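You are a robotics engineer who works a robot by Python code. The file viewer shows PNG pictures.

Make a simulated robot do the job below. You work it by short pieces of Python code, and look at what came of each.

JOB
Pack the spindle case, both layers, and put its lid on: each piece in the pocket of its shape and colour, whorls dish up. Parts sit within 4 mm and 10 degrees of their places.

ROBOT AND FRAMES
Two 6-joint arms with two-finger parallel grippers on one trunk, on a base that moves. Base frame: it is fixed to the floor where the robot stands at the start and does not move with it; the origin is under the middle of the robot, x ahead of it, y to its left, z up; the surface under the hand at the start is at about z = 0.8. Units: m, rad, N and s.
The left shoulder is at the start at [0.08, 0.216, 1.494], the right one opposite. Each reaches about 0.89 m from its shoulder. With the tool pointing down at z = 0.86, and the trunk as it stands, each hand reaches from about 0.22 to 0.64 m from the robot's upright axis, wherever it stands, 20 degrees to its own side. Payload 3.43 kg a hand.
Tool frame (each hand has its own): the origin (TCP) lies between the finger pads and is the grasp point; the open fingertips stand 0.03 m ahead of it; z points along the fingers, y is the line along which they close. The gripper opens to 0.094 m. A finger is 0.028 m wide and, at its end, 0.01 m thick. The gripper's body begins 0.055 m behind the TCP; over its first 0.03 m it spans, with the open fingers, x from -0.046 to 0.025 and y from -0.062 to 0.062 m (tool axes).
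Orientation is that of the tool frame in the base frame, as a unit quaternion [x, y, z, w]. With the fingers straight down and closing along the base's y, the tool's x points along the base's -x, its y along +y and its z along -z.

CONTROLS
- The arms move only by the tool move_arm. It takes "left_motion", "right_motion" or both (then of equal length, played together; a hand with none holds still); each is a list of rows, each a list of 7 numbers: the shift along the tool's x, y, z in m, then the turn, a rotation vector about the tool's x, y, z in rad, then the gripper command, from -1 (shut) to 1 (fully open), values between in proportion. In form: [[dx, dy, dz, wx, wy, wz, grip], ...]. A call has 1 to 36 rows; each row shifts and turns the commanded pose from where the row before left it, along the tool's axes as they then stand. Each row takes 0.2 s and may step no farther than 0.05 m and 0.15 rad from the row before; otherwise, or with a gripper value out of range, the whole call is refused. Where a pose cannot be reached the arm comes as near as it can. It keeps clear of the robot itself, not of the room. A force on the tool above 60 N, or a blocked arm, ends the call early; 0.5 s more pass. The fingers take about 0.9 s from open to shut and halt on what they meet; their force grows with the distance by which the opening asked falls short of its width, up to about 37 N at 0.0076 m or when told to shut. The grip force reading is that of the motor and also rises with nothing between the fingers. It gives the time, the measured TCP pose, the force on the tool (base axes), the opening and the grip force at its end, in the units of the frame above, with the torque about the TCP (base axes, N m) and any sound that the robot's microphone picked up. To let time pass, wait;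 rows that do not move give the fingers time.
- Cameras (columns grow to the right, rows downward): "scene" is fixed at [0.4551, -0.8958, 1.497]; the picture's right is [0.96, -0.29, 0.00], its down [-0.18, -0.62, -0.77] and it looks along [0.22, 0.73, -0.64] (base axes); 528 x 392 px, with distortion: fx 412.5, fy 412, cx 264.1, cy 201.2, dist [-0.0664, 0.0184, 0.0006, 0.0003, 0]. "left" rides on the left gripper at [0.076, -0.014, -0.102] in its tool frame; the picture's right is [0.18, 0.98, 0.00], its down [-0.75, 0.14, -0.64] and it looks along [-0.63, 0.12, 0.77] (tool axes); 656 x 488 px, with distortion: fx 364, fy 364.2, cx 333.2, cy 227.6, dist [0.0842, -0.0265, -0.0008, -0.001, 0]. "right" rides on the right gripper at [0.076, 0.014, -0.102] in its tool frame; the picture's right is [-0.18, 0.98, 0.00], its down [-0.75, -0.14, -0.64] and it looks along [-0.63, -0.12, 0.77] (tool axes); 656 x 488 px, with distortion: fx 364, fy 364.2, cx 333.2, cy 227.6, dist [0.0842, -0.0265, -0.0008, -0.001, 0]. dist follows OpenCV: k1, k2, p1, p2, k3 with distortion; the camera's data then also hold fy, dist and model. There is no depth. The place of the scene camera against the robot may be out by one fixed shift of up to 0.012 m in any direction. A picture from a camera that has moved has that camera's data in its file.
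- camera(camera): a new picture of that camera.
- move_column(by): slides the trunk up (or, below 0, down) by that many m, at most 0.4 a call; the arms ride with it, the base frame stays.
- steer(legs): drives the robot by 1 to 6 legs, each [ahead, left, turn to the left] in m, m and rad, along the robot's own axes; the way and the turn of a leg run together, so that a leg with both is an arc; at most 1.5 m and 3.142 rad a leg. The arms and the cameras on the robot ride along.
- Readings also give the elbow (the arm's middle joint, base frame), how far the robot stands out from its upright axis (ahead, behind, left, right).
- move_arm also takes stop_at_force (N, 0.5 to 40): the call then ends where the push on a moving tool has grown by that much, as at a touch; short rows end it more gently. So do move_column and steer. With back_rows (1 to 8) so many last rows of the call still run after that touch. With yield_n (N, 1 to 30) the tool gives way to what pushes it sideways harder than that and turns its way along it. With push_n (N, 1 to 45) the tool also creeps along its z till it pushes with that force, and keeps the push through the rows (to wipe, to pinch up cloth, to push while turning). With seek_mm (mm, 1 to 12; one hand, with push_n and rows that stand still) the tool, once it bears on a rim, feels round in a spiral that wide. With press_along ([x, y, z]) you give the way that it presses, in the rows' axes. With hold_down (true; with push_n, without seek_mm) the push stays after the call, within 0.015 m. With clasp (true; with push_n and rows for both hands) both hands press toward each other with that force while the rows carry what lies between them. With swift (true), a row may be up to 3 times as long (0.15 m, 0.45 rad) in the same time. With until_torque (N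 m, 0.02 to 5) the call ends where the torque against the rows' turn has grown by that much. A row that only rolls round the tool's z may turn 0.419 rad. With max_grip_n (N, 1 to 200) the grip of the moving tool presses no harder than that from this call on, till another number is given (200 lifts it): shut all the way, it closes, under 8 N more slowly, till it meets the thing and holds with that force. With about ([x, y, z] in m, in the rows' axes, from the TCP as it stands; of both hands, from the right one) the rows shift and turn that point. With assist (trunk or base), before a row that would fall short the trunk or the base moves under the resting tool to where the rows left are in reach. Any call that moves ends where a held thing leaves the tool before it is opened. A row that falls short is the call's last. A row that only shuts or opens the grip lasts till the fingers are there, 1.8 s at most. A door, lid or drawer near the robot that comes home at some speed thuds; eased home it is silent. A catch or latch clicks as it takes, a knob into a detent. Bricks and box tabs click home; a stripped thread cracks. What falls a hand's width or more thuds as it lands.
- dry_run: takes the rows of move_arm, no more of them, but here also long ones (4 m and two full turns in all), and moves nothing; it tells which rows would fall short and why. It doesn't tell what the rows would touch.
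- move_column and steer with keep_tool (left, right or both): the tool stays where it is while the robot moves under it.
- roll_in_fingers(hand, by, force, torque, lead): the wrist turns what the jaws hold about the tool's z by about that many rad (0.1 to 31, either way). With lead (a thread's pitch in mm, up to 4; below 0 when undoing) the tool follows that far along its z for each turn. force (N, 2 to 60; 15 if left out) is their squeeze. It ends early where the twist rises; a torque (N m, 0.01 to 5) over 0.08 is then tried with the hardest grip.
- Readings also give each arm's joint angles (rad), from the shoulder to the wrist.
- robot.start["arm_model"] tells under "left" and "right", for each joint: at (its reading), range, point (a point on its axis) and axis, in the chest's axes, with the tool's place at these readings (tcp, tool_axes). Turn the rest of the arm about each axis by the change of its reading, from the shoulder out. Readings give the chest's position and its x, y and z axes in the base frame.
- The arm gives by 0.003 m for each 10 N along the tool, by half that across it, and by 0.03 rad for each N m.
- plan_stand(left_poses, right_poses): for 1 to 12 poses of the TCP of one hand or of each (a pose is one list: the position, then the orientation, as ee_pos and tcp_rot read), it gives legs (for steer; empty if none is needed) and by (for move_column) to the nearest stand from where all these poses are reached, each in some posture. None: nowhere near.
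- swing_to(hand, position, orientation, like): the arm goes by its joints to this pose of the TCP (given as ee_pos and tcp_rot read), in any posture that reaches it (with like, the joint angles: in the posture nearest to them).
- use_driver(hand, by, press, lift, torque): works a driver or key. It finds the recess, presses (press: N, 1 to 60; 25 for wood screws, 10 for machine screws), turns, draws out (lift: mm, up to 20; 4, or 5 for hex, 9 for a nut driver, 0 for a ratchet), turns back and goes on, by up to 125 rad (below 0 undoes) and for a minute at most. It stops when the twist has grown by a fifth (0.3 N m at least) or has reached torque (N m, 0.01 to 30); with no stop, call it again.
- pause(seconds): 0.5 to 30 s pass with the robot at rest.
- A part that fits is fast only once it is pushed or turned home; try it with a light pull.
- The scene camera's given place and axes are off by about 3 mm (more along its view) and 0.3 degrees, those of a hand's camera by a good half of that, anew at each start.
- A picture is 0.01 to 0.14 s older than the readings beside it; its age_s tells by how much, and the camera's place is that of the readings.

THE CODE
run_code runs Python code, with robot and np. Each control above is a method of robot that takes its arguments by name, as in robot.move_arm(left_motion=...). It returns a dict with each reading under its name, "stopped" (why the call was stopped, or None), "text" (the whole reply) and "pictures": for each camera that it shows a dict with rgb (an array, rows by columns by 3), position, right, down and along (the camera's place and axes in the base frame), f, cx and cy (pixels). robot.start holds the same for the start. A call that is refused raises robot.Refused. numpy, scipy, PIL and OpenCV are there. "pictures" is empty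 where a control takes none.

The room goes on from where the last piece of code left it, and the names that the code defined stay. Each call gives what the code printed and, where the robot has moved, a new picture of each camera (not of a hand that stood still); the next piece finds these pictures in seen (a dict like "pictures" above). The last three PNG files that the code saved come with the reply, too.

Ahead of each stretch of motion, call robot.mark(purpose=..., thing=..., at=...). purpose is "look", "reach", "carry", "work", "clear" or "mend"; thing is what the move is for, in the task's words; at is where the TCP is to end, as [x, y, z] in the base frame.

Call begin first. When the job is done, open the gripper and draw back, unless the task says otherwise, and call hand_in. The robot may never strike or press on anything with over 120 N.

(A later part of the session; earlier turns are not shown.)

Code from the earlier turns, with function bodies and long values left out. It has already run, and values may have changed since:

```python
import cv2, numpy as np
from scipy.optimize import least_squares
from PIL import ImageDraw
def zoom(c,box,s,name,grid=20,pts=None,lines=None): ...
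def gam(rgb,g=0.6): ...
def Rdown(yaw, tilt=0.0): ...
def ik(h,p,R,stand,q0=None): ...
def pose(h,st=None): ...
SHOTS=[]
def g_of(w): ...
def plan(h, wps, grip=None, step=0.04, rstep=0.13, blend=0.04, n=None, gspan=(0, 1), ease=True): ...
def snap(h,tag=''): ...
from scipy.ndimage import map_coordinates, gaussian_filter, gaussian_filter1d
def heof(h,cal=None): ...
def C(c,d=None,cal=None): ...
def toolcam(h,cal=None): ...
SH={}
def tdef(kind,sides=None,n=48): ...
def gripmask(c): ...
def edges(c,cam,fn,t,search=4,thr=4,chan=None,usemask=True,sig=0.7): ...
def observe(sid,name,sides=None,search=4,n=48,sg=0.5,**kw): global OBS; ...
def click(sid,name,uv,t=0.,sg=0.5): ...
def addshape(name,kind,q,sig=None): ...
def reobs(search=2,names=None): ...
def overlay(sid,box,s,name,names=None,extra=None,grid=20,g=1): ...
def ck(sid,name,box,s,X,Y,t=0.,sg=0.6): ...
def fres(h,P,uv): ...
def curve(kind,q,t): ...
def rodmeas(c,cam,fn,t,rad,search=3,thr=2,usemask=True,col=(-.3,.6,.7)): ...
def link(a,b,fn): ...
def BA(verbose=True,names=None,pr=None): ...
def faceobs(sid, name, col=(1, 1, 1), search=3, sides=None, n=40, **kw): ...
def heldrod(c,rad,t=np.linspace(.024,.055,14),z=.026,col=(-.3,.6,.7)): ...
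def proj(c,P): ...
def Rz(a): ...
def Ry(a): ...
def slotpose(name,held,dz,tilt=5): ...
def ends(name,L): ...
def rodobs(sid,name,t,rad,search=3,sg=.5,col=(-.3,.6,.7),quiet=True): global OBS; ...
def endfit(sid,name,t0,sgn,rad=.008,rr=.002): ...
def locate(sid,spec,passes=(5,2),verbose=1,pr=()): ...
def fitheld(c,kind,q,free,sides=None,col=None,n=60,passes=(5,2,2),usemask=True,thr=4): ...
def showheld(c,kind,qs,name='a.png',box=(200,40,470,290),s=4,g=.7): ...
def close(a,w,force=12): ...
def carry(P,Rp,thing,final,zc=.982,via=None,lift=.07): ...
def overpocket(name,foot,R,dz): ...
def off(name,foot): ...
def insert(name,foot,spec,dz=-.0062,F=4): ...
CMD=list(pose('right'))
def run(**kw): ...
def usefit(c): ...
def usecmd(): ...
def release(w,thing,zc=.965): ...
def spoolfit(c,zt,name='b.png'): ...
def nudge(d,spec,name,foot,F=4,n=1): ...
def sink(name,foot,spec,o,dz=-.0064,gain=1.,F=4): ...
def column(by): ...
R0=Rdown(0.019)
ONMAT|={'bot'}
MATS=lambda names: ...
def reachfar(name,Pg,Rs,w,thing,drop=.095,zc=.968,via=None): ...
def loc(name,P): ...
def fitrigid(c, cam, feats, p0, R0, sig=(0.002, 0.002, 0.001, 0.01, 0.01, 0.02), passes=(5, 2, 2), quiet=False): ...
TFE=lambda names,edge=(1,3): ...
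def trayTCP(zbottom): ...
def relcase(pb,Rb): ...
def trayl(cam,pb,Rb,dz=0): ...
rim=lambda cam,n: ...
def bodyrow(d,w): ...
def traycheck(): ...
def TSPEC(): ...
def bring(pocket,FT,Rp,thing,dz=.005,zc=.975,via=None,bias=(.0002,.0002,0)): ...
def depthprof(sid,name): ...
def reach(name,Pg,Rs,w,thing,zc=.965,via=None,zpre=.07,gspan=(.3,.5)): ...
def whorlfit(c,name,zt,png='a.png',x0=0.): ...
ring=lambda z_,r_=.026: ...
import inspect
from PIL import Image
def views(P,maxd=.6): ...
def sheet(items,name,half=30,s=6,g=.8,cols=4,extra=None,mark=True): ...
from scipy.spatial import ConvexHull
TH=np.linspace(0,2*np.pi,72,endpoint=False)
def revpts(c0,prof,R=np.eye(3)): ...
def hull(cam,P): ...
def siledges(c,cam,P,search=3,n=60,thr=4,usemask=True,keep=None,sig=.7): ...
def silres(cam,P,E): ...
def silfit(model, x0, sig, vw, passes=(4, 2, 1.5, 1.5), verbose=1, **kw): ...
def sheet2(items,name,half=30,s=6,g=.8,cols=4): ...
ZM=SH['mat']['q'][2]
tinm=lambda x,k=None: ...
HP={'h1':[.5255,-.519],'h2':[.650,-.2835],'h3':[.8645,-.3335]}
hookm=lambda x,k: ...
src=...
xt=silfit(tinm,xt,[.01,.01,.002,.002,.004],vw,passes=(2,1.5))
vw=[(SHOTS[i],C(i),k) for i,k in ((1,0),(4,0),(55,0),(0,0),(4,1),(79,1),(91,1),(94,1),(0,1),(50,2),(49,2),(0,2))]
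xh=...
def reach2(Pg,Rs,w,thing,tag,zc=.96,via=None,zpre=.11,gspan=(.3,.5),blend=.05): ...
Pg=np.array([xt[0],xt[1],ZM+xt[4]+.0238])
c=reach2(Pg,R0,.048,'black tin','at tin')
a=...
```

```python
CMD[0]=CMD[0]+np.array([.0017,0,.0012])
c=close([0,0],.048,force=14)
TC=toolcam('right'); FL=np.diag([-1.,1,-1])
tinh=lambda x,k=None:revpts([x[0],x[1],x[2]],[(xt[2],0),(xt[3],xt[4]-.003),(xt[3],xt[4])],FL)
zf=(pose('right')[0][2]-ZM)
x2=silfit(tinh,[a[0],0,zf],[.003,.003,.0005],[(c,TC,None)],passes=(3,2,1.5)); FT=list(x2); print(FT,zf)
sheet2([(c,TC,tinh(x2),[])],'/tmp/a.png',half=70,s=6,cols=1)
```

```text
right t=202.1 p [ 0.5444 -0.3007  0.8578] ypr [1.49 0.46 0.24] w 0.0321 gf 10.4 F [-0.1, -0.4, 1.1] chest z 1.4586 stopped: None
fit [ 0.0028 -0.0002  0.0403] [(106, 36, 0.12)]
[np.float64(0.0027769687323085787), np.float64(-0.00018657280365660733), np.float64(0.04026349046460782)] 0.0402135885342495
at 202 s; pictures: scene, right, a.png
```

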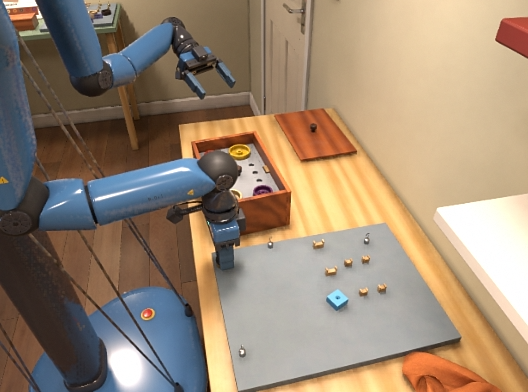

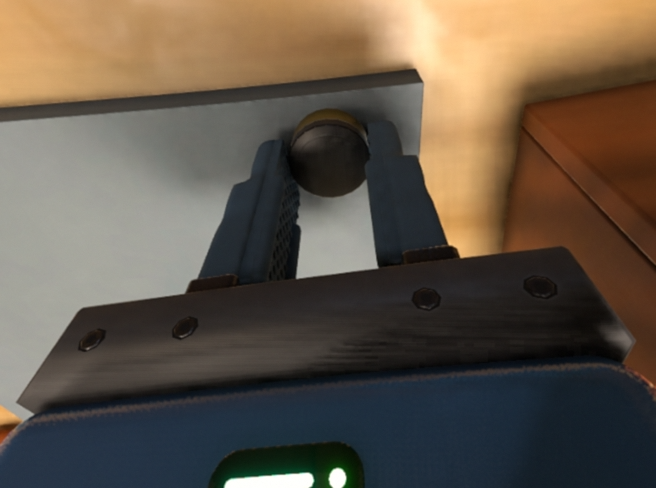

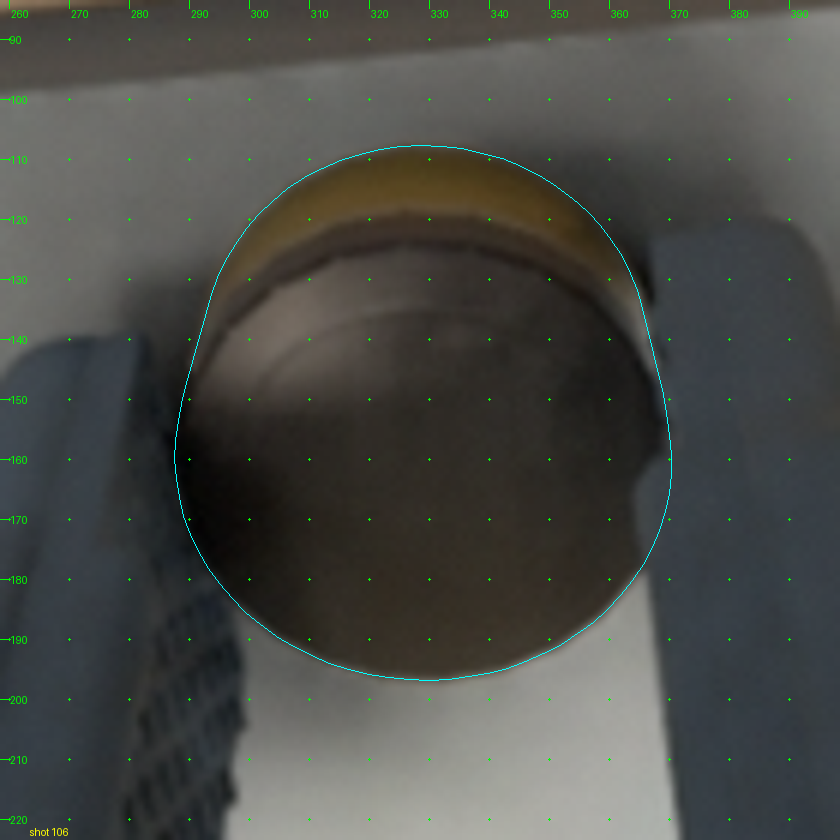

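```python
FT=[float(v) for v in x2]
c,o=bring('vK',FT,R0,'black tin',zc=.965,bias=(-.0004,.0002,0))
x3=silfit(tinh,x2,[.002,.002,.0003],[(c,TC,None)],passes=(2,1.5)); print(x3-x2)
overlay(c['id'],(200,30,460,230),4,'/tmp/a.png',names=['vK','vS','rimI'],g=.7)
```

```text
right t=204.8 p [ 0.5863 -0.0998  0.9185] ypr [1.26 0.23 0.  ] w 0.0319 gf 11.1 F [1.1, 0.0, 0.0] chest z 1.4586 stopped: None
shot 107 tcp [ 0.5868 -0.1004  0.9184] d [-0.11 -1.11 -0.27  0.13 -0.37 -0.42] sd [0.17 0.21 0.19 1.12 1.11 0.74] [('vS', 31, 0.07), ('rimI', 63, 0.24), ('rimO', 51, 0.18)]
   true-cmd [mm,mrad] [-0.2 -0.4  0.3  0.9  2.4  4. ]
foot rel. pocket [ 0.1 -0.7  5.3]
fit [ 0.0031 -0.0001  0.04  ] [(107, 39, 0.1)]
[ 0.0003  0.0001 -0.0003]
at 205 s; pictures: scene, right, a.png
```

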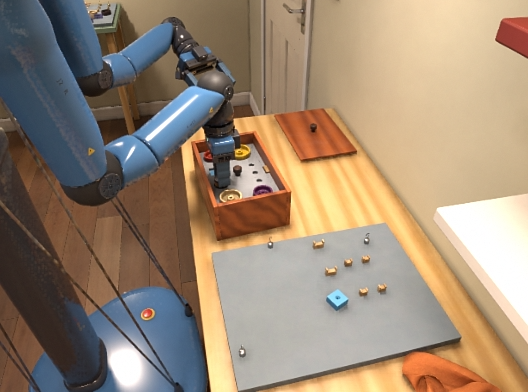

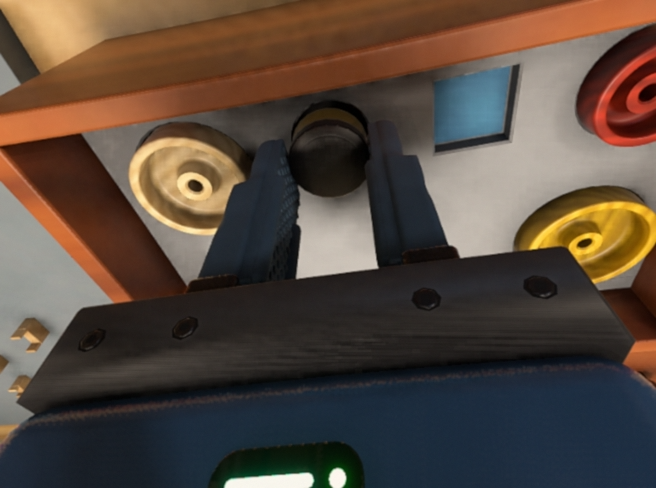

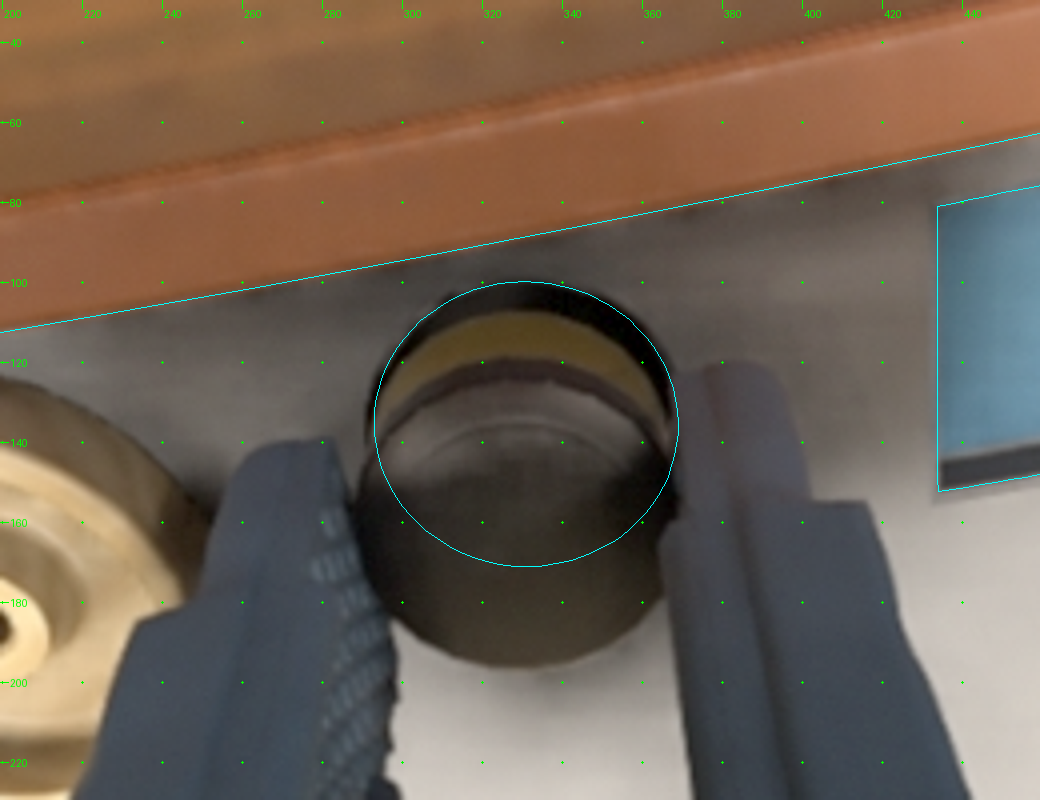

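```python
c,o,r=sink('vK',FT,TSPEC(),o,gain=.5,F=3,dz=-.0068)
x3=silfit(tinh,x2,[.002,.002,.001],[(c,TC,None)],passes=(2,1.5)); print(x3-x2)
overlay(c['id'],(200,30,460,230),4,'/tmp/a.png',names=['vK','vS','rimI'],g=.7)
```

```text
right t=205.7 p [ 0.5864 -0.0987  0.9065] ypr [1.26 0.23 0.  ] w 0.0319 gf 10.7 F [0.3, -0.1, -0.3] chest z 1.4586 stopped: None
   true-cmd [mm,mrad] [0.  0.6 0.4 1.5 2.8 4.3]
   foot rel. pocket [ 0.3  0.7 -6.6]
fit [ 0.0022 -0.0006  0.0414] [(108, 28, 0.18)]
[-0.0006 -0.0005  0.0011]
at 206 s; pictures: scene, right, a.png
```

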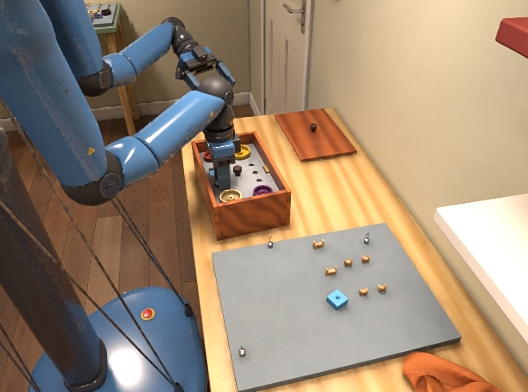

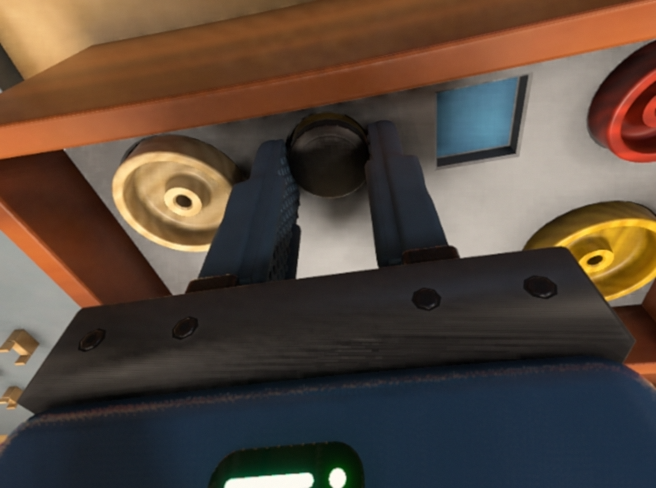

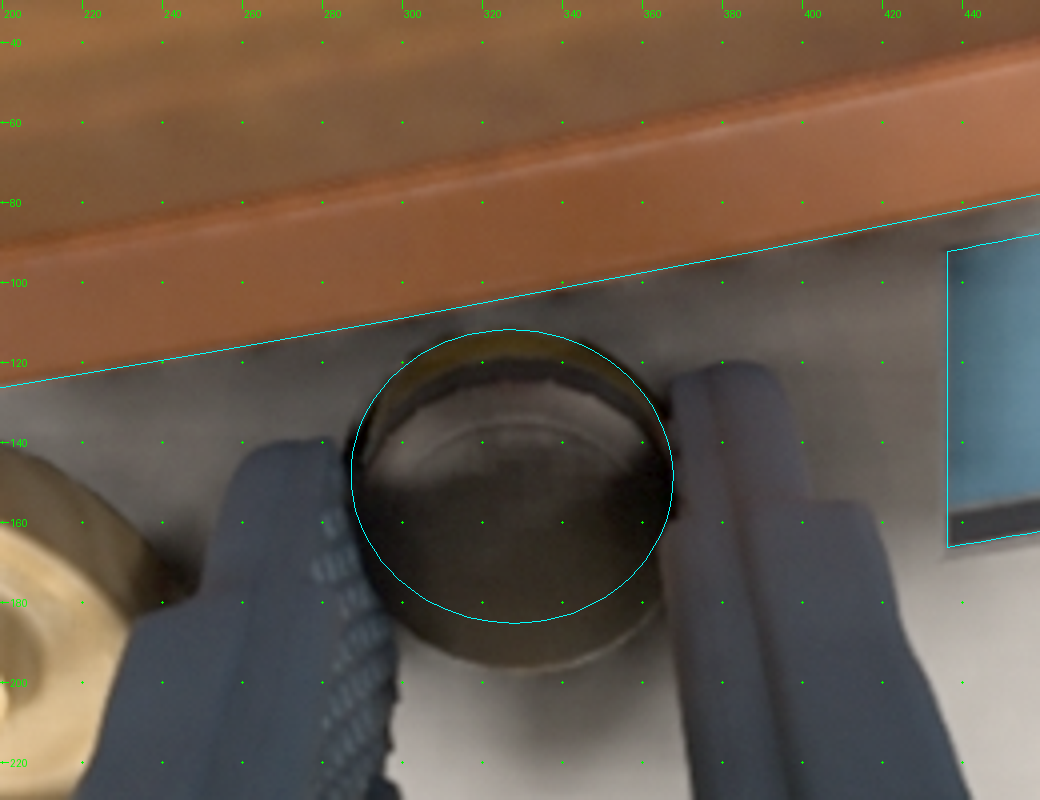

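```python
c=release(.039,'black tin',zc=.96)
overlay(c['id'],(200,30,460,230),4,'/tmp/a.png',names=['vK'],g=.7)
q=SH['sq']['q']; RS=Rdown(q[3],0); Pg=q[:3]+[0,0,.0243]
c=reach2(Pg,RS,.046,'blue square','at sq',via=[([.65,-.30,.96],Rdown(.2,0))],zpre=.06)
p,R=pose('right'); a=R.T@(SH['sq']['q'][:3]-p); print('sq in tool',a,'yaw diff',SH['sq']['q'][3]-np.arctan2(-R[1,0],-R[0,0]))
overlay(c['id'],(200,30,460,230),4,'/tmp/b.png',names=['sq'],g=.8)
```

```text
right t=206.5 p [ 0.5865 -0.0988  0.9064] ypr [1.26 0.23 0.  ] w 0.039 gf 0.0 F [0.3, 1.2, -0.3] chest z 1.4586 stopped: None
right t=210.0 p [ 0.7334 -0.4635  0.8548] ypr [19.59  0.3   0.28] w 0.0459 gf 0.1 F [-0.4, 0.0, 0.1] chest z 1.4586 stopped: None
shot 110 tcp [ 0.7336 -0.4632  0.8546] d [ 0.33  0.26  0.15 -0.11 -0.06 -0.08] sd [0.25 0.22 0.27 1.14 1.13 1.08] [('mat', 14, 0.04), ('sq', 32, 0.13)]
   true-cmd [mm,mrad] [ 0.6  0.5 -2.4  5.1  6.5  1.3]
sq in tool [ 0.0007 -0.0004  0.0219] yaw diff -0.0012854240271222839
at 210 s; pictures: scene, right, a.png, b.png
```

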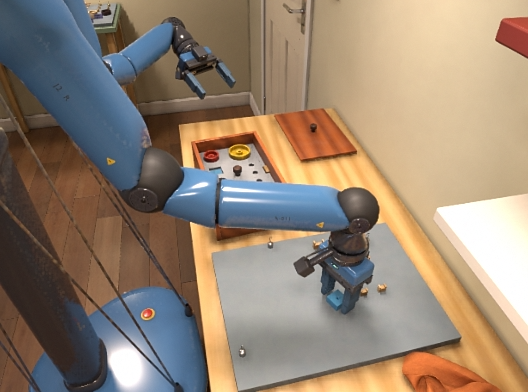

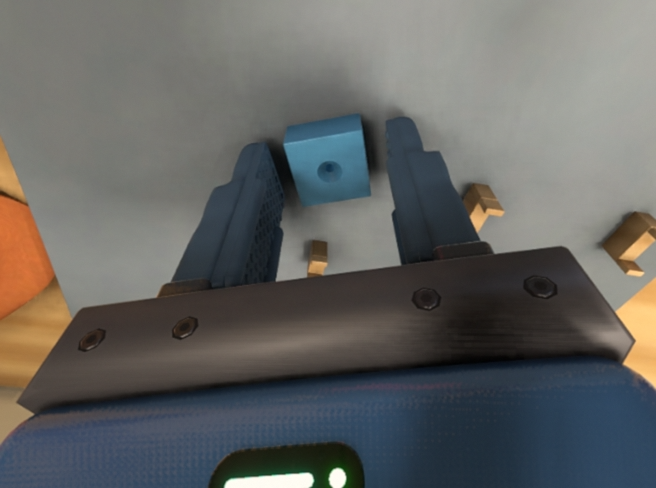

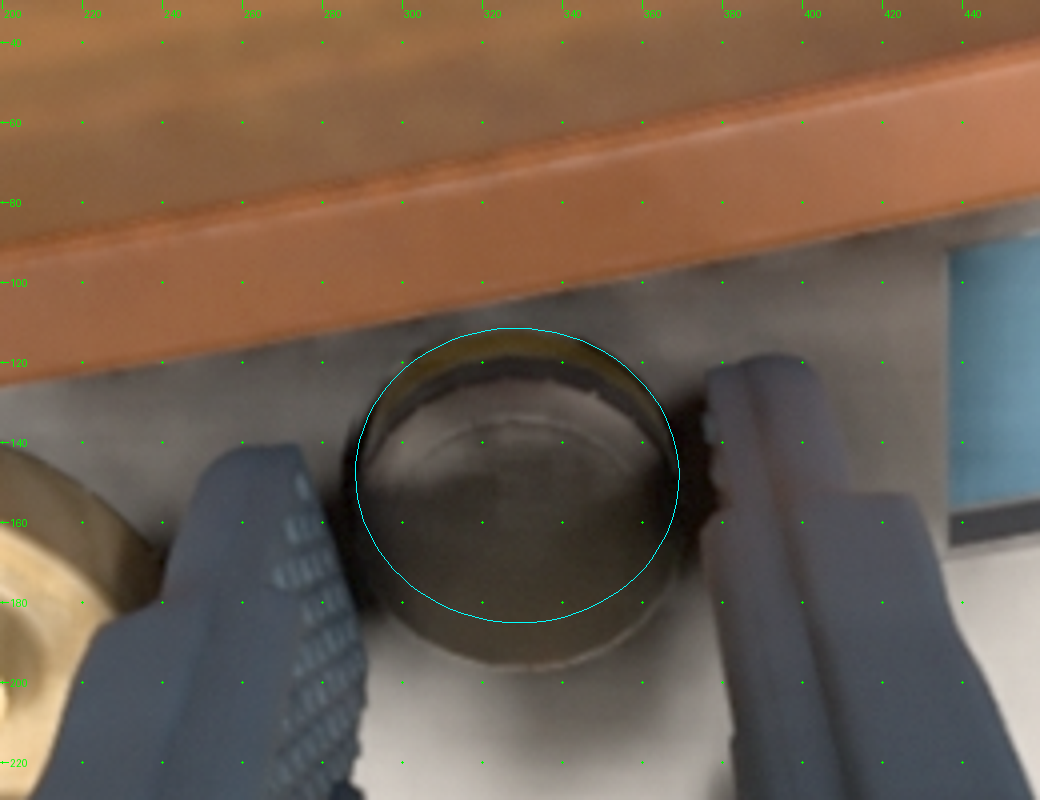

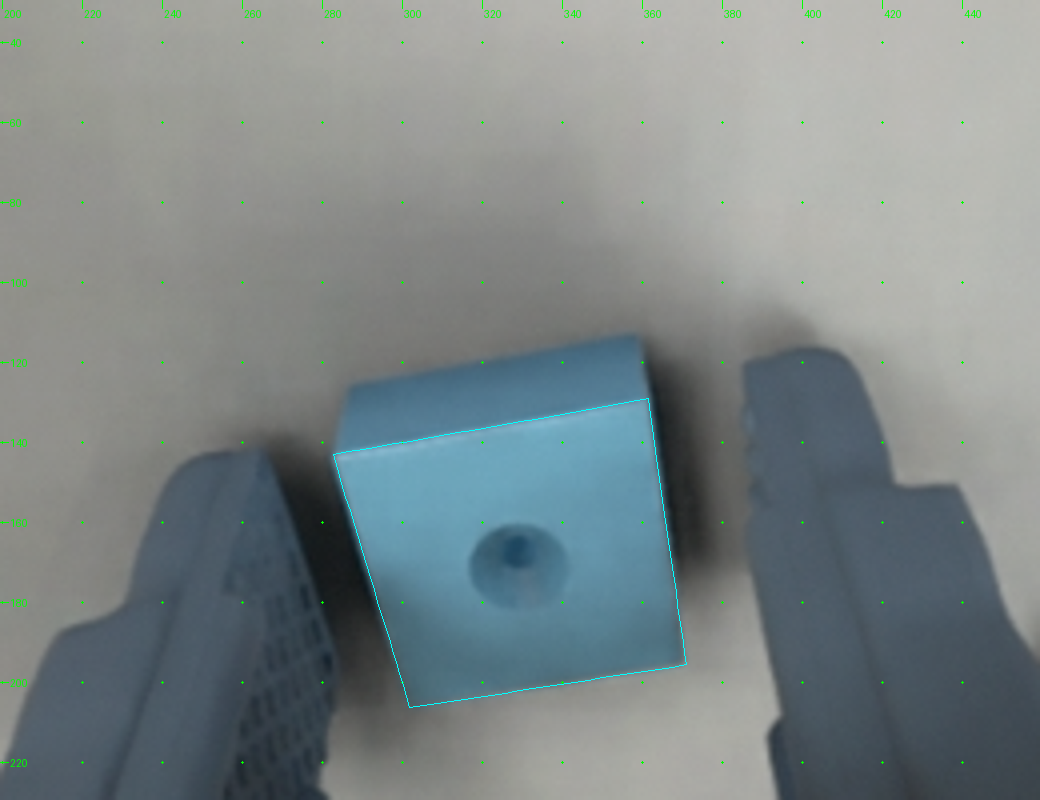

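```python
c=close([0,0],.046,force=14)
ONMAT.discard('sq')
q=SH['sq']['q']
qh=fitheld(c,'rect',[a[0],0,a[2],0,q[4],q[5]],[0,1,3],usemask=True)
showheld(c,'rect',[qh],'/tmp/a.png',box=(240,80,420,240),s=5)
```

```text
right t=212.1 p [ 0.7336 -0.4634  0.8543] ypr [19.7  -0.11 -0.02] w 0.0295 gf 11.4 F [-0.5, -0.3, 0.0] chest z 1.4586 stopped: None
held [ 0.0003 -0.0001  0.0219 -0.0053  0.0298  0.0297] n 37 res 0.19
at 212 s; pictures: scene, right, a.png
```

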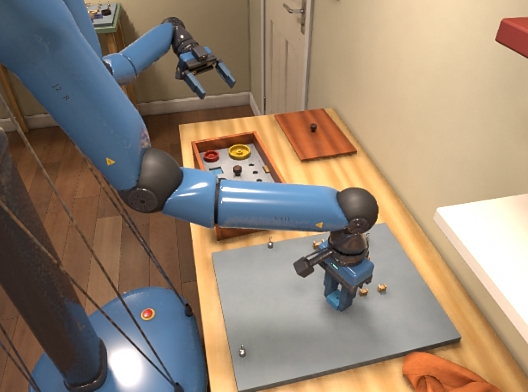

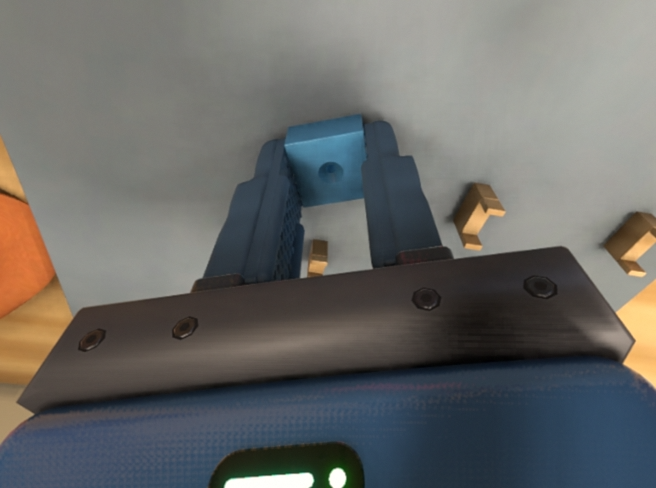

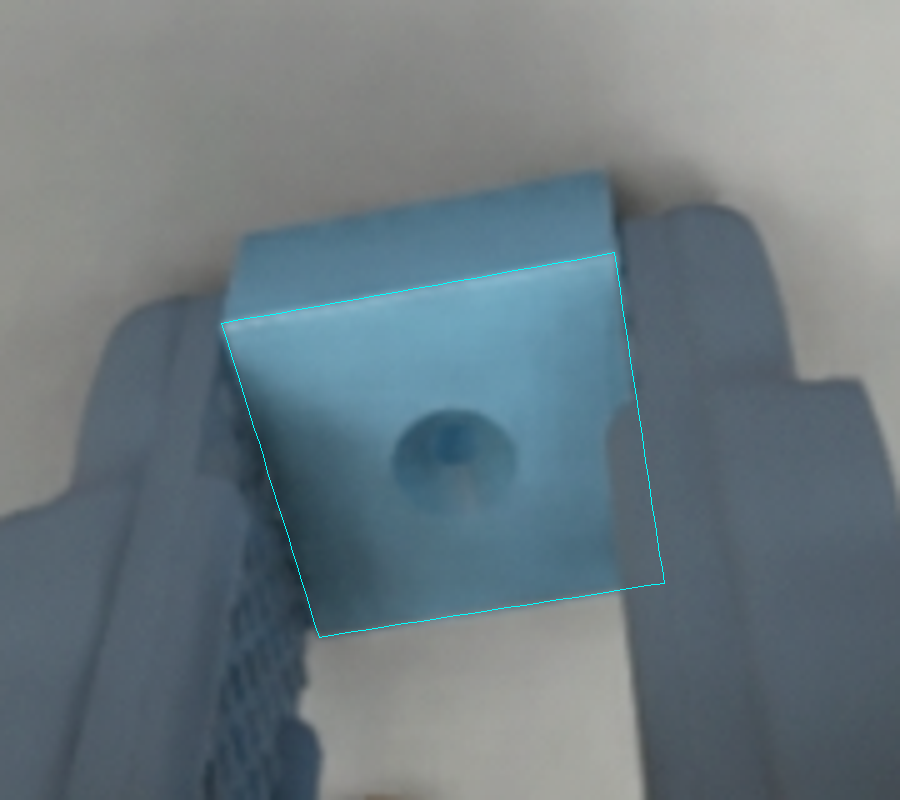

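```python
FT=[float(qh[0]),float(qh[1]),float(qh[2]+.016)]
c,o=bring('vS',FT,R0,'blue square',zc=.965,bias=(-.0003,.0002,.0002))
qh2=fitheld(c,'rect',qh,[0,1,3]); p,R=pose('right'); print('yaw',np.arctan2(-R[1,0],-R[0,0]),SH['vS']['q'][3]-np.pi)
overlay(c['id'],(200,30,460,230),4,'/tmp/a.png',names=['vS','rimI'],g=.7)
```

```text
right t=216.3 p [ 0.5832 -0.0381  0.9167] ypr [1.38 0.11 0.  ] w 0.0295 gf 11.4 F [-0.2, -0.3, -0.5] chest z 1.4586 stopped: None
shot 112 tcp [ 0.5828 -0.0386  0.9164] d [-0.24 -0.   -0.4  -0.08 -0.12  1.51] sd [0.18 0.27 0.26 1.12 1.18 0.76] [('rimI', 66, 0.54), ('rimO', 46, 0.49)]
   true-cmd [mm,mrad] [-0.3  1.4  1.1  1.3  2.3  6. ]
foot rel. pocket [-0.1  1.2  5.8]
held [ 0.0001 -0.0001  0.0219 -0.0044  0.0298  0.0297] n 37 res 0.07
yaw 0.025021813738034145 0.02318827775509691
at 216 s; pictures: scene, right, a.png
```

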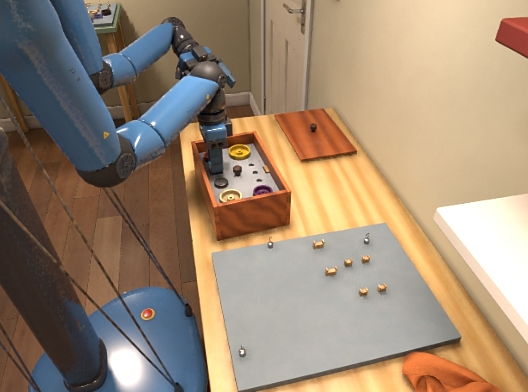

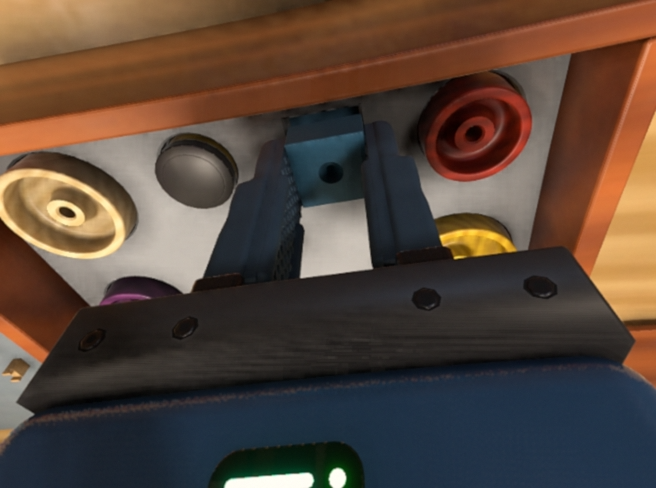

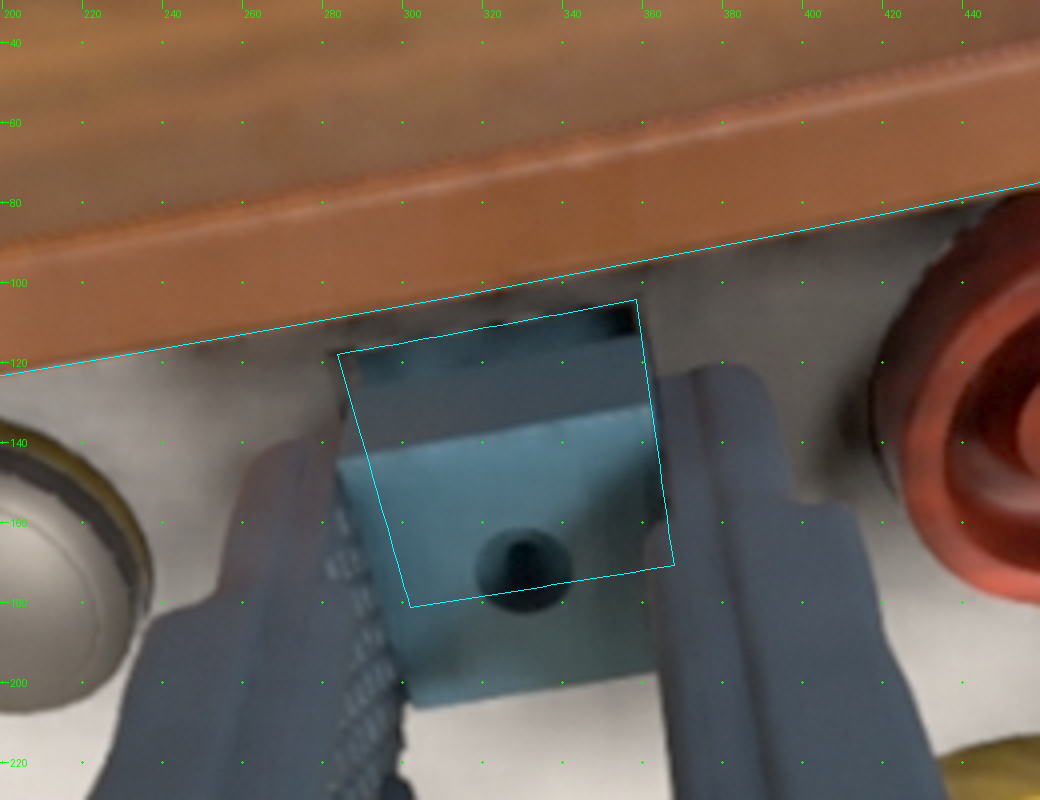

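```python
FT=[float(qh2[0]),float(qh2[1]),FT[2]]
c,o,r=sink('vS',FT,TSPEC(),o,gain=.75,F=3,dz=-.005)
qh3=fitheld(c,'rect',qh2,[0,1,3])
overlay(c['id'],(200,30,460,230),4,'/tmp/a.png',names=['vS','rimI'],g=.7)
```

```text
right t=217.3 p [ 0.5832 -0.0404  0.9055] ypr [1.38 0.11 0.  ] w 0.0295 gf 11.4 F [0.8, 0.1, 0.5] chest z 1.4587 stopped: None
   true-cmd [mm,mrad] [-0.2  1.2  0.5  0.6  2.6  6.4]
   foot rel. pocket [ 0.2  0.  -5.6]
held [ 0.0002 -0.0001  0.0219 -0.0079  0.0298  0.0297] n 37 res 0.09
at 217 s; pictures: scene, right, a.png
```

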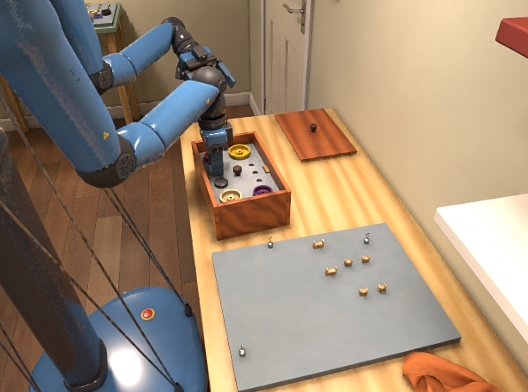

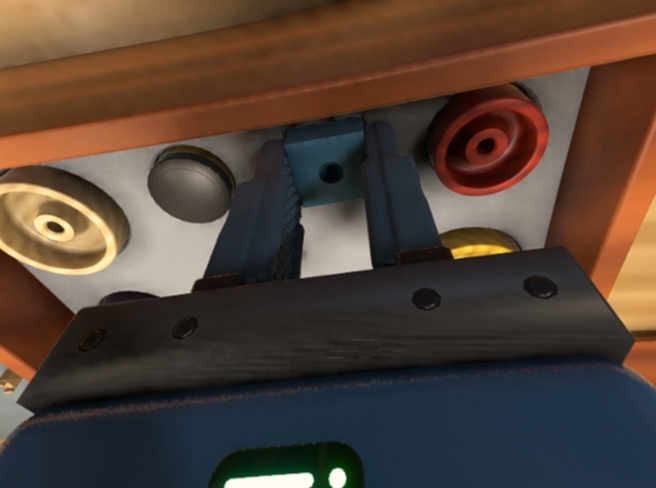

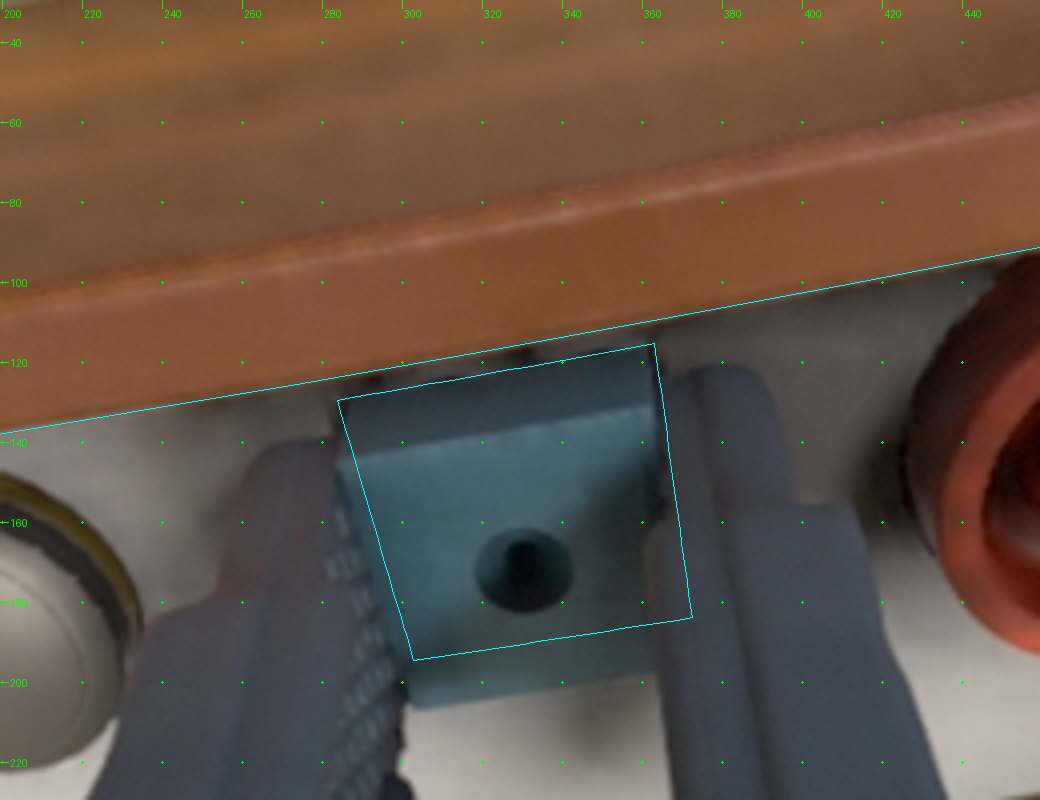

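```python
c=release(.036,'blue square',zc=.96)
overlay(c['id'],(200,30,460,230),4,'/tmp/a.png',names=['vS'],g=.7)
HP=[xh[0:2],xh[2:4],xh[4:6]]
def onaxis(sid,uv,k):
    cam=C(sid); o=least_squares(lambda z:proj(cam,np.array([[*HP[k],z[0]]]))[0]-uv,[.84]); return o.x[0]-ZM,o.fun
print('stem top h1',onaxis(55,(44,131),0),onaxis(55,(35,137),0),'h2',onaxis(91,(35,46),1),onaxis(91,(42,44),1))
for k,obs in ((0,[(55,(61,146)),(1,(297.5,142)),(4,(145.5,165.5))]),(1,[(91,(50.5,60.3)),(4,(412.5,230.3)),(94,(29,63.7))])):
    o=least_squares(lambda P:np.concatenate([proj(C(s),np.array([P]))[0]-uv for s,uv in obs]),[*HP[k],.84],x_scale=1e-3)
    d=o.x-[*HP[k],ZM]; print(k,'tip',d,np.degrees(np.arctan2(d[1],d[0])),o.fun.round(1))
print(views([.676,-.076,.873]))
```

```text
right t=217.8 p [ 0.5833 -0.0404  0.9055] ypr [1.38 0.11 0.  ] w 0.0367 gf 0.0 F [-0.1, -0.3, 0.7] chest z 1.4586 stopped: None
stem top h1 (np.float64(0.023715439042503395), array([4.8207, 6.4459])) (np.float64(0.029172729268875375), array([5.1614, 6.9153])) h2 (np.float64(0.027492122621252113), array([2.6689, 5.7966])) (np.float64(0.022633681619544377), array([2.2058, 4.7852]))
0 tip [ 0.002  -0.004   0.0235] -62.98499517912658 [ 0.  -0.3 -0.1 -0.  -0.5  0.2]
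1 tip [0.0049 0.0021 0.0211] 23.398357957876584 [-0.9 -0.3  0.2 -0.1  0.7  0.3]
[(2, 'left', 'start', [208.0, 203.0], 0.361), (4, 'right', 'pre-drive', [638.0, 238.0], 0.463), (7, 'left', 'after column', [249.0, 26.0], 0.405), (12, 'right', 'over slot2', [487.0, 91.0], 0.219), (14, 'right', 'pre slot2', [585.0, 208.0], 0.132), (15, 'right', 'released sp1', [600.0, 240.0], 0.124), (16, 'right', 'released sp1', [598.0, 236.0], 0.125), (20, 'right', 'over slot1', [528.0, 79.0], 0.214), (26, 'right', 'pre slotO', [467.0, 292.0], 0.16), (31, 'right', 'pre slotP', [477.0, 17.0], 0.108), (32, 'right', 'in slotP', [508.0, 22.0], 0.096), (33, 'right', 'slotP shift', [504.0, 30.0], 0.096), (34, 'right', 'in slotP', [516.0, 38.0], 0.092), (35, 'right', 'released pink', [516.0, 38.0], 0.091), (45, 'right', 'pre pkR', [359.0, 282.0], 0.168), (46, 'right', 'nudge', [360.0, 286.0], 0.165), (48, 'right', 'released', [367.0, 300.0], 0.158), (52, 'right', 'pre pkW', [326.0, 228.0], 0.135), (53, 'right', 'in pkW', [327.0, 253.0], 0.124), (54, 'right', 'released', [328.0, 257.0], 0.122), (57, 'right', 'pre pkG', [324.0, 60.0], 0.115), (58, 'right', 'in pkG', [315.0, 73.0], 0.11), (59, 'right', 'in pkG', [317.0, 77.0], 0.103), (60, 'right', 'released', [316.0, 77.0], 0.103), (71, 'right', 'tray over case', [249.0, 114.0], 0.219), (73, 'left', '', [249.0, 18.0], 0.407), (74, 'right', 'tray', [251.0, 114.0], 0.215), (76, 'right', 'tray', [231.0, 157.0], 0.173), (78, 'right', 'released', [231.0, 158.0], 0.172), (86, 'right', 'pre vP', [343.0, 278.0], 0.225), (87, 'right', 'in vP', [346.0, 292.0], 0.217), (88, 'right', 'released', [348.0, 293.0], 0.217), (91, 'right', 'pre vC', [367.0, 300.0], 0.243), (100, 'left', 'chk', [249.0, 18.0], 0.407), (107, 'right', 'pre vK', [397.0, 274.0], 0.222), (108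, 'right', 'in vK', [397.0, 289.0], 0.214), (109, 'right', 'released', [399.0, 290.0], 0.213), (112, 'right', 'pre vS', [296.0, 292.0], 0.229)]
at 218 s; pictures: scene, right, a.png
```

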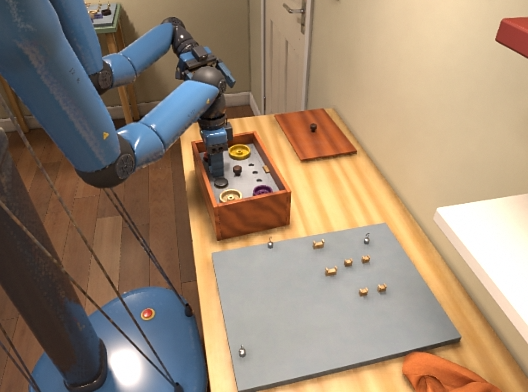

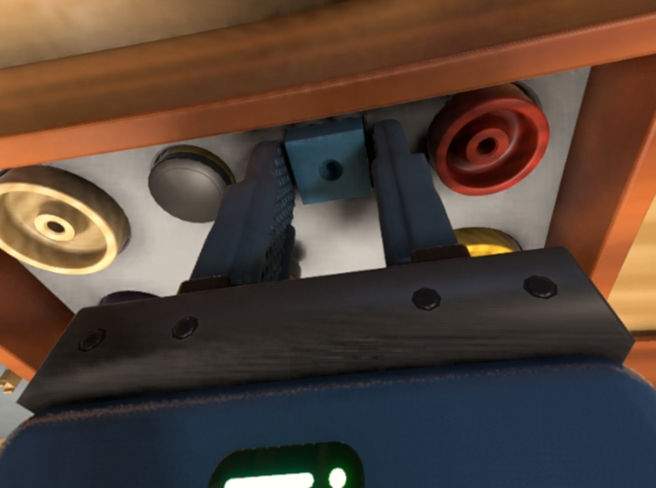

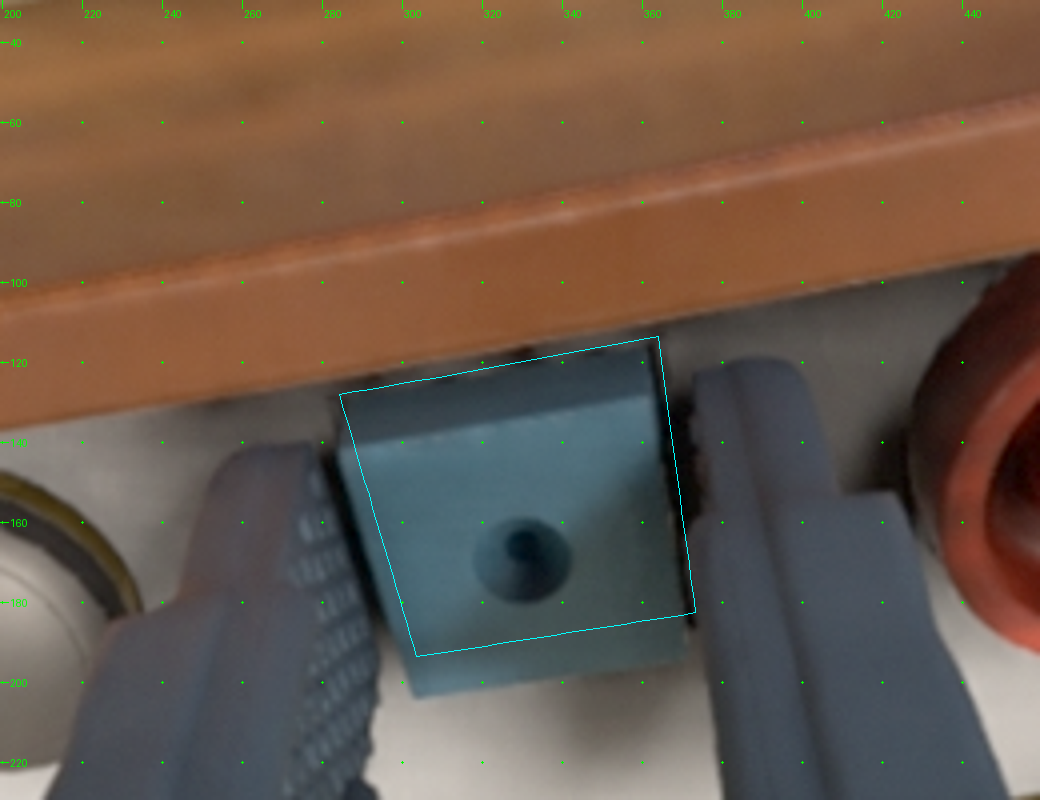

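```python
sheet([(78,[.676,-.076,.873]),(14,[.86,-.09,.83])][:1],'/tmp/a.png',half=110,s=5,g=.9,cols=1,mark=False)
for n in ['vY','vP','vC','vR','knob2','key']:
    if n in SH: print(n,SH[n]['q'])
print(sorted(SH))
stand=(0.221,-0.1217,0.001,1.4587)
for k in range(3):
    for yaw in (-63,-45,-30,0,23,45):
        out=[]
        for z in (.8527,.96):
            q_,e,pts=ik('right',[*HP[k],z],Rdown(np.radians(yaw),0),stand); out.append((round(e*1e3,1),np.round(q_,2).tolist()))
        print(k,yaw,out)
```

```text
vY [0.659  0.017  0.8732 0.0296]
vP [ 0.6691 -0.1671  0.8726  0.0234]
vC [ 0.5933 -0.1648  0.8729  0.0267]
vR [0.582  0.0201 0.8728 0.0207]
['bh', 'bot', 'cB', 'cG', 'cR', 'cap', 'ch', 'flR', 'gh', 'mat', 'nost', 'ph', 'pink', 'pkB', 'pkG', 'pkR', 'pkT', 'pkW', 'rh', 'rimI', 'rimO', 'slot1', 'slot2', 'slotO', 'slotP', 'sp1', 'sp1e', 'sp2', 'sp2e', 'sq', 'tB', 'tG', 'tR', 'tT', 'th', 'tray', 'tray2', 'u1', 'u2', 'u3', 'uC', 'uK', 'uP', 'uR', 'uS', 'uY', 'v1', 'v2', 'v3', 'vC', 'vK', 'vP', 'vR', 'vS', 'vY', 'wC', 'wP', 'wR', 'wY', 'yh']
0 -63 [(np.float64(0.0), [0.68, -0.18, 0.0, 1.74, 0.0, -1.57, 0.42]), (np.float64(0.0), [0.68, -0.16, 0.0, 2.07, 0.0, -1.91, 0.42])]
0 -45 [(np.float64(0.0), [0.68, -0.18, 0.0, 1.74, 0.0, -1.57, 0.11]), (np.float64(0.0), [0.68, -0.16, 0.0, 2.07, 0.0, -1.91, 0.11])]
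0 -30 [(np.float64(0.0), [0.68, -0.18, 0.0, 1.74, 0.0, -1.57, -0.15]), (np.float64(0.0), [0.68, -0.16, 0.0, 2.07, 0.0, -1.91, -0.15])]
0 0 [(np.float64(0.0), [0.68, -0.18, 0.0, 1.74, 0.0, -1.57, -0.67]), (np.float64(0.0), [0.68, -0.16, 0.0, 2.07, 0.0, -1.91, -0.67])]
0 23 [(np.float64(0.0), [0.68, -0.18, 0.0, 1.74, 0.0, -1.57, -1.08]), (np.float64(0.0), [0.68, -0.16, 0.0, 2.07, 0.0, -1.91, -1.08])]
0 45 [(np.float64(0.0), [0.68, -0.18, 0.0, 1.74, 0.0, -1.57, -1.46]), (np.float64(0.0), [0.68, -0.16, 0.0, 2.07, 0.0, -1.91, -1.46])]
1 -63 [(np.float64(0.0), [-0.16, 0.01, 0.0, 1.56, 0.0, -1.56, 1.26]), (np.float64(0.0), [-0.16, 0.02, 0.0, 1.88, 0.0, -1.9, 1.26])]
1 -45 [(np.float64(0.0), [-0.16, 0.01, 0.0, 1.56, 0.0, -1.56, 0.94]), (np.float64(0.0), [-0.16, 0.02, 0.0, 1.88, 0.0, -1.9, 0.94])]
1 -30 [(np.float64(0.0), [-0.16, 0.01, 0.0, 1.56, 0.0, -1.56, 0.68]), (np.float64(0.0), [-0.16, 0.02, 0.0, 1.88, 0.0, -1.9, 0.68])]
1 0 [(np.float64(0.0), [-0.16, 0.01, 0.0, 1.56, 0.0, -1.56, 0.16]), (np.float64(0.0), [-0.16, 0.02, 0.0, 1.88, 0.0, -1.9, 0.16])]
1 23 [(np.float64(0.0), [-0.16, 0.01, 0.0, 1.56, 0.0, -1.56, -0.24]), (np.float64(0.0), [-0.16, 0.02, 0.0, 1.88, 0.0, -1.9, -0.24])]
1 45 [(np.float64(0.0), [-0.16, 0.01, 0.0, 1.56, 0.0, -1.56, -0.63]), (np.float64(0.0), [-0.16, 0.02, 0.0, 1.88, 0.0, -1.9, -0.63])]
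2 -63 [(np.float64(7.2), [-0.01, 0.85, 0.0, 0.22, 0.0, -1.06, 1.11]), (np.float64(0.0), [-0.01, 0.64, 0.0, 0.97, 0.0, -1.61, 1.11])]
2 -45 [(np.float64(7.2), [-0.01, 0.85, 0.0, 0.22, 0.0, -1.06, 0.79]), (np.float64(0.0), [-0.01, 0.64, 0.0, 0.97, 0.0, -1.61, 0.79])]
2 -30 [(np.float64(7.2), [-0.01, 0.85, 0.0, 0.22, 0.0, -1.06, 0.53]), (np.float64(0.0), [-0.01, 0.64, 0.0, 0.97, 0.0, -1.61, 0.53])]
2 0 [(np.float64(7.2), [-0.01, 0.85, 0.0, 0.22, 0.0, -1.06, 0.01]), (np.float64(0.0), [-0.01, 0.64, 0.0, 0.97, 0.0, -1.61, 0.01])]
2 23 [(np.float64(7.2), [-0.01, 0.85, 0.0, 0.22, 0.0, -1.06, -0.39]), (np.float64(0.0), [-0.01, 0.64, 0.0, 0.97, 0.0, -1.61, -0.39])]
2 45 [(np.float64(7.2), [-0.01, 0.85, 0.0, 0.22, 0.0, -1.06, -0.78]), (np.float64(0.0), [-0.01, 0.64, 0.0, 0.97, 0.0, -1.61, -0.78])]
at 218 s; pictures: a.png
```

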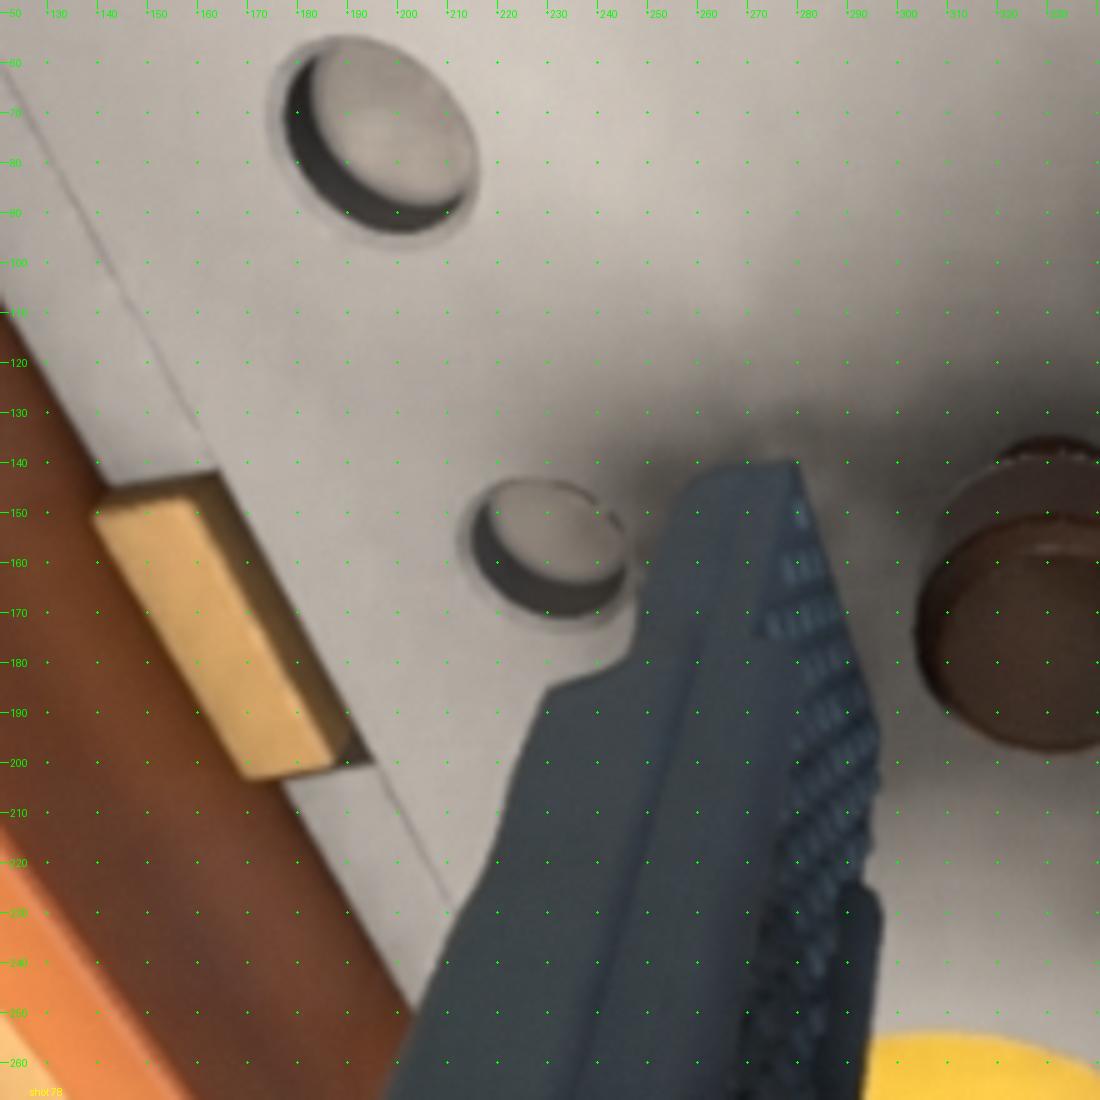

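```python
HPROF=[(xh[6],0),(xh[6],xh[7]),(xh[6]*.7,xh[7]+xh[8]*.6),(.001,xh[7]+xh[8])]
hookw=lambda x,k=None:revpts([x[0],x[1],ZM],HPROF)
hookh=lambda x,k=None:revpts(x[:3],HPROF,FL)
ZH=ZM+xh[7]+.0252
def athook(c,k):
    x1=silfit(hookw,HP[k],[.003,.003],[(c,C(c['id']),None)],passes=(4,3,2,1.5))
    p,R=pose('right'); a=R.T@(np.r_[x1[:2],ZM]-p); print('hook foot in tool',a,'grip depth',.03+xh[7]-a[2],'moved',x1-HP[k])
    sheet2([(c,C(c['id']),hookw(x1),[])],'/tmp/a.png',half=60,s=7,cols=1); return a
c=reach2(np.r_[HP[1],ZH+.0008],R0,.028,'first hook','at h2',gspan=(.3,.5))
a=athook(c,1)
```

```text
right t=221.3 p [ 0.6524 -0.279   0.8513] ypr [ 1.49 -0.    0.23] w 0.0292 gf 0.0 F [-0.1, 0.7, 0.0] chest z 1.4586 stopped: None
shot 115 tcp [ 0.6524 -0.2793  0.852 ] d [-0.   -0.09 -0.   -0.01 -0.    0.08] sd [0.8  0.2  0.8  1.2  1.2  1.08] [('mat', 16, 0.51)]
   true-cmd [mm,mrad] [-0.3  1.8 -1.4  5.6 -0.1  7.1]
fit [ 0.6533 -0.2814] [(115, 42, 0.13)]
hook foot in tool [-0.0008 -0.0024  0.0352] grip depth 0.005437770100683276 moved [ 0.0005 -0.0004]
at 221 s; pictures: scene, right, a.png
```

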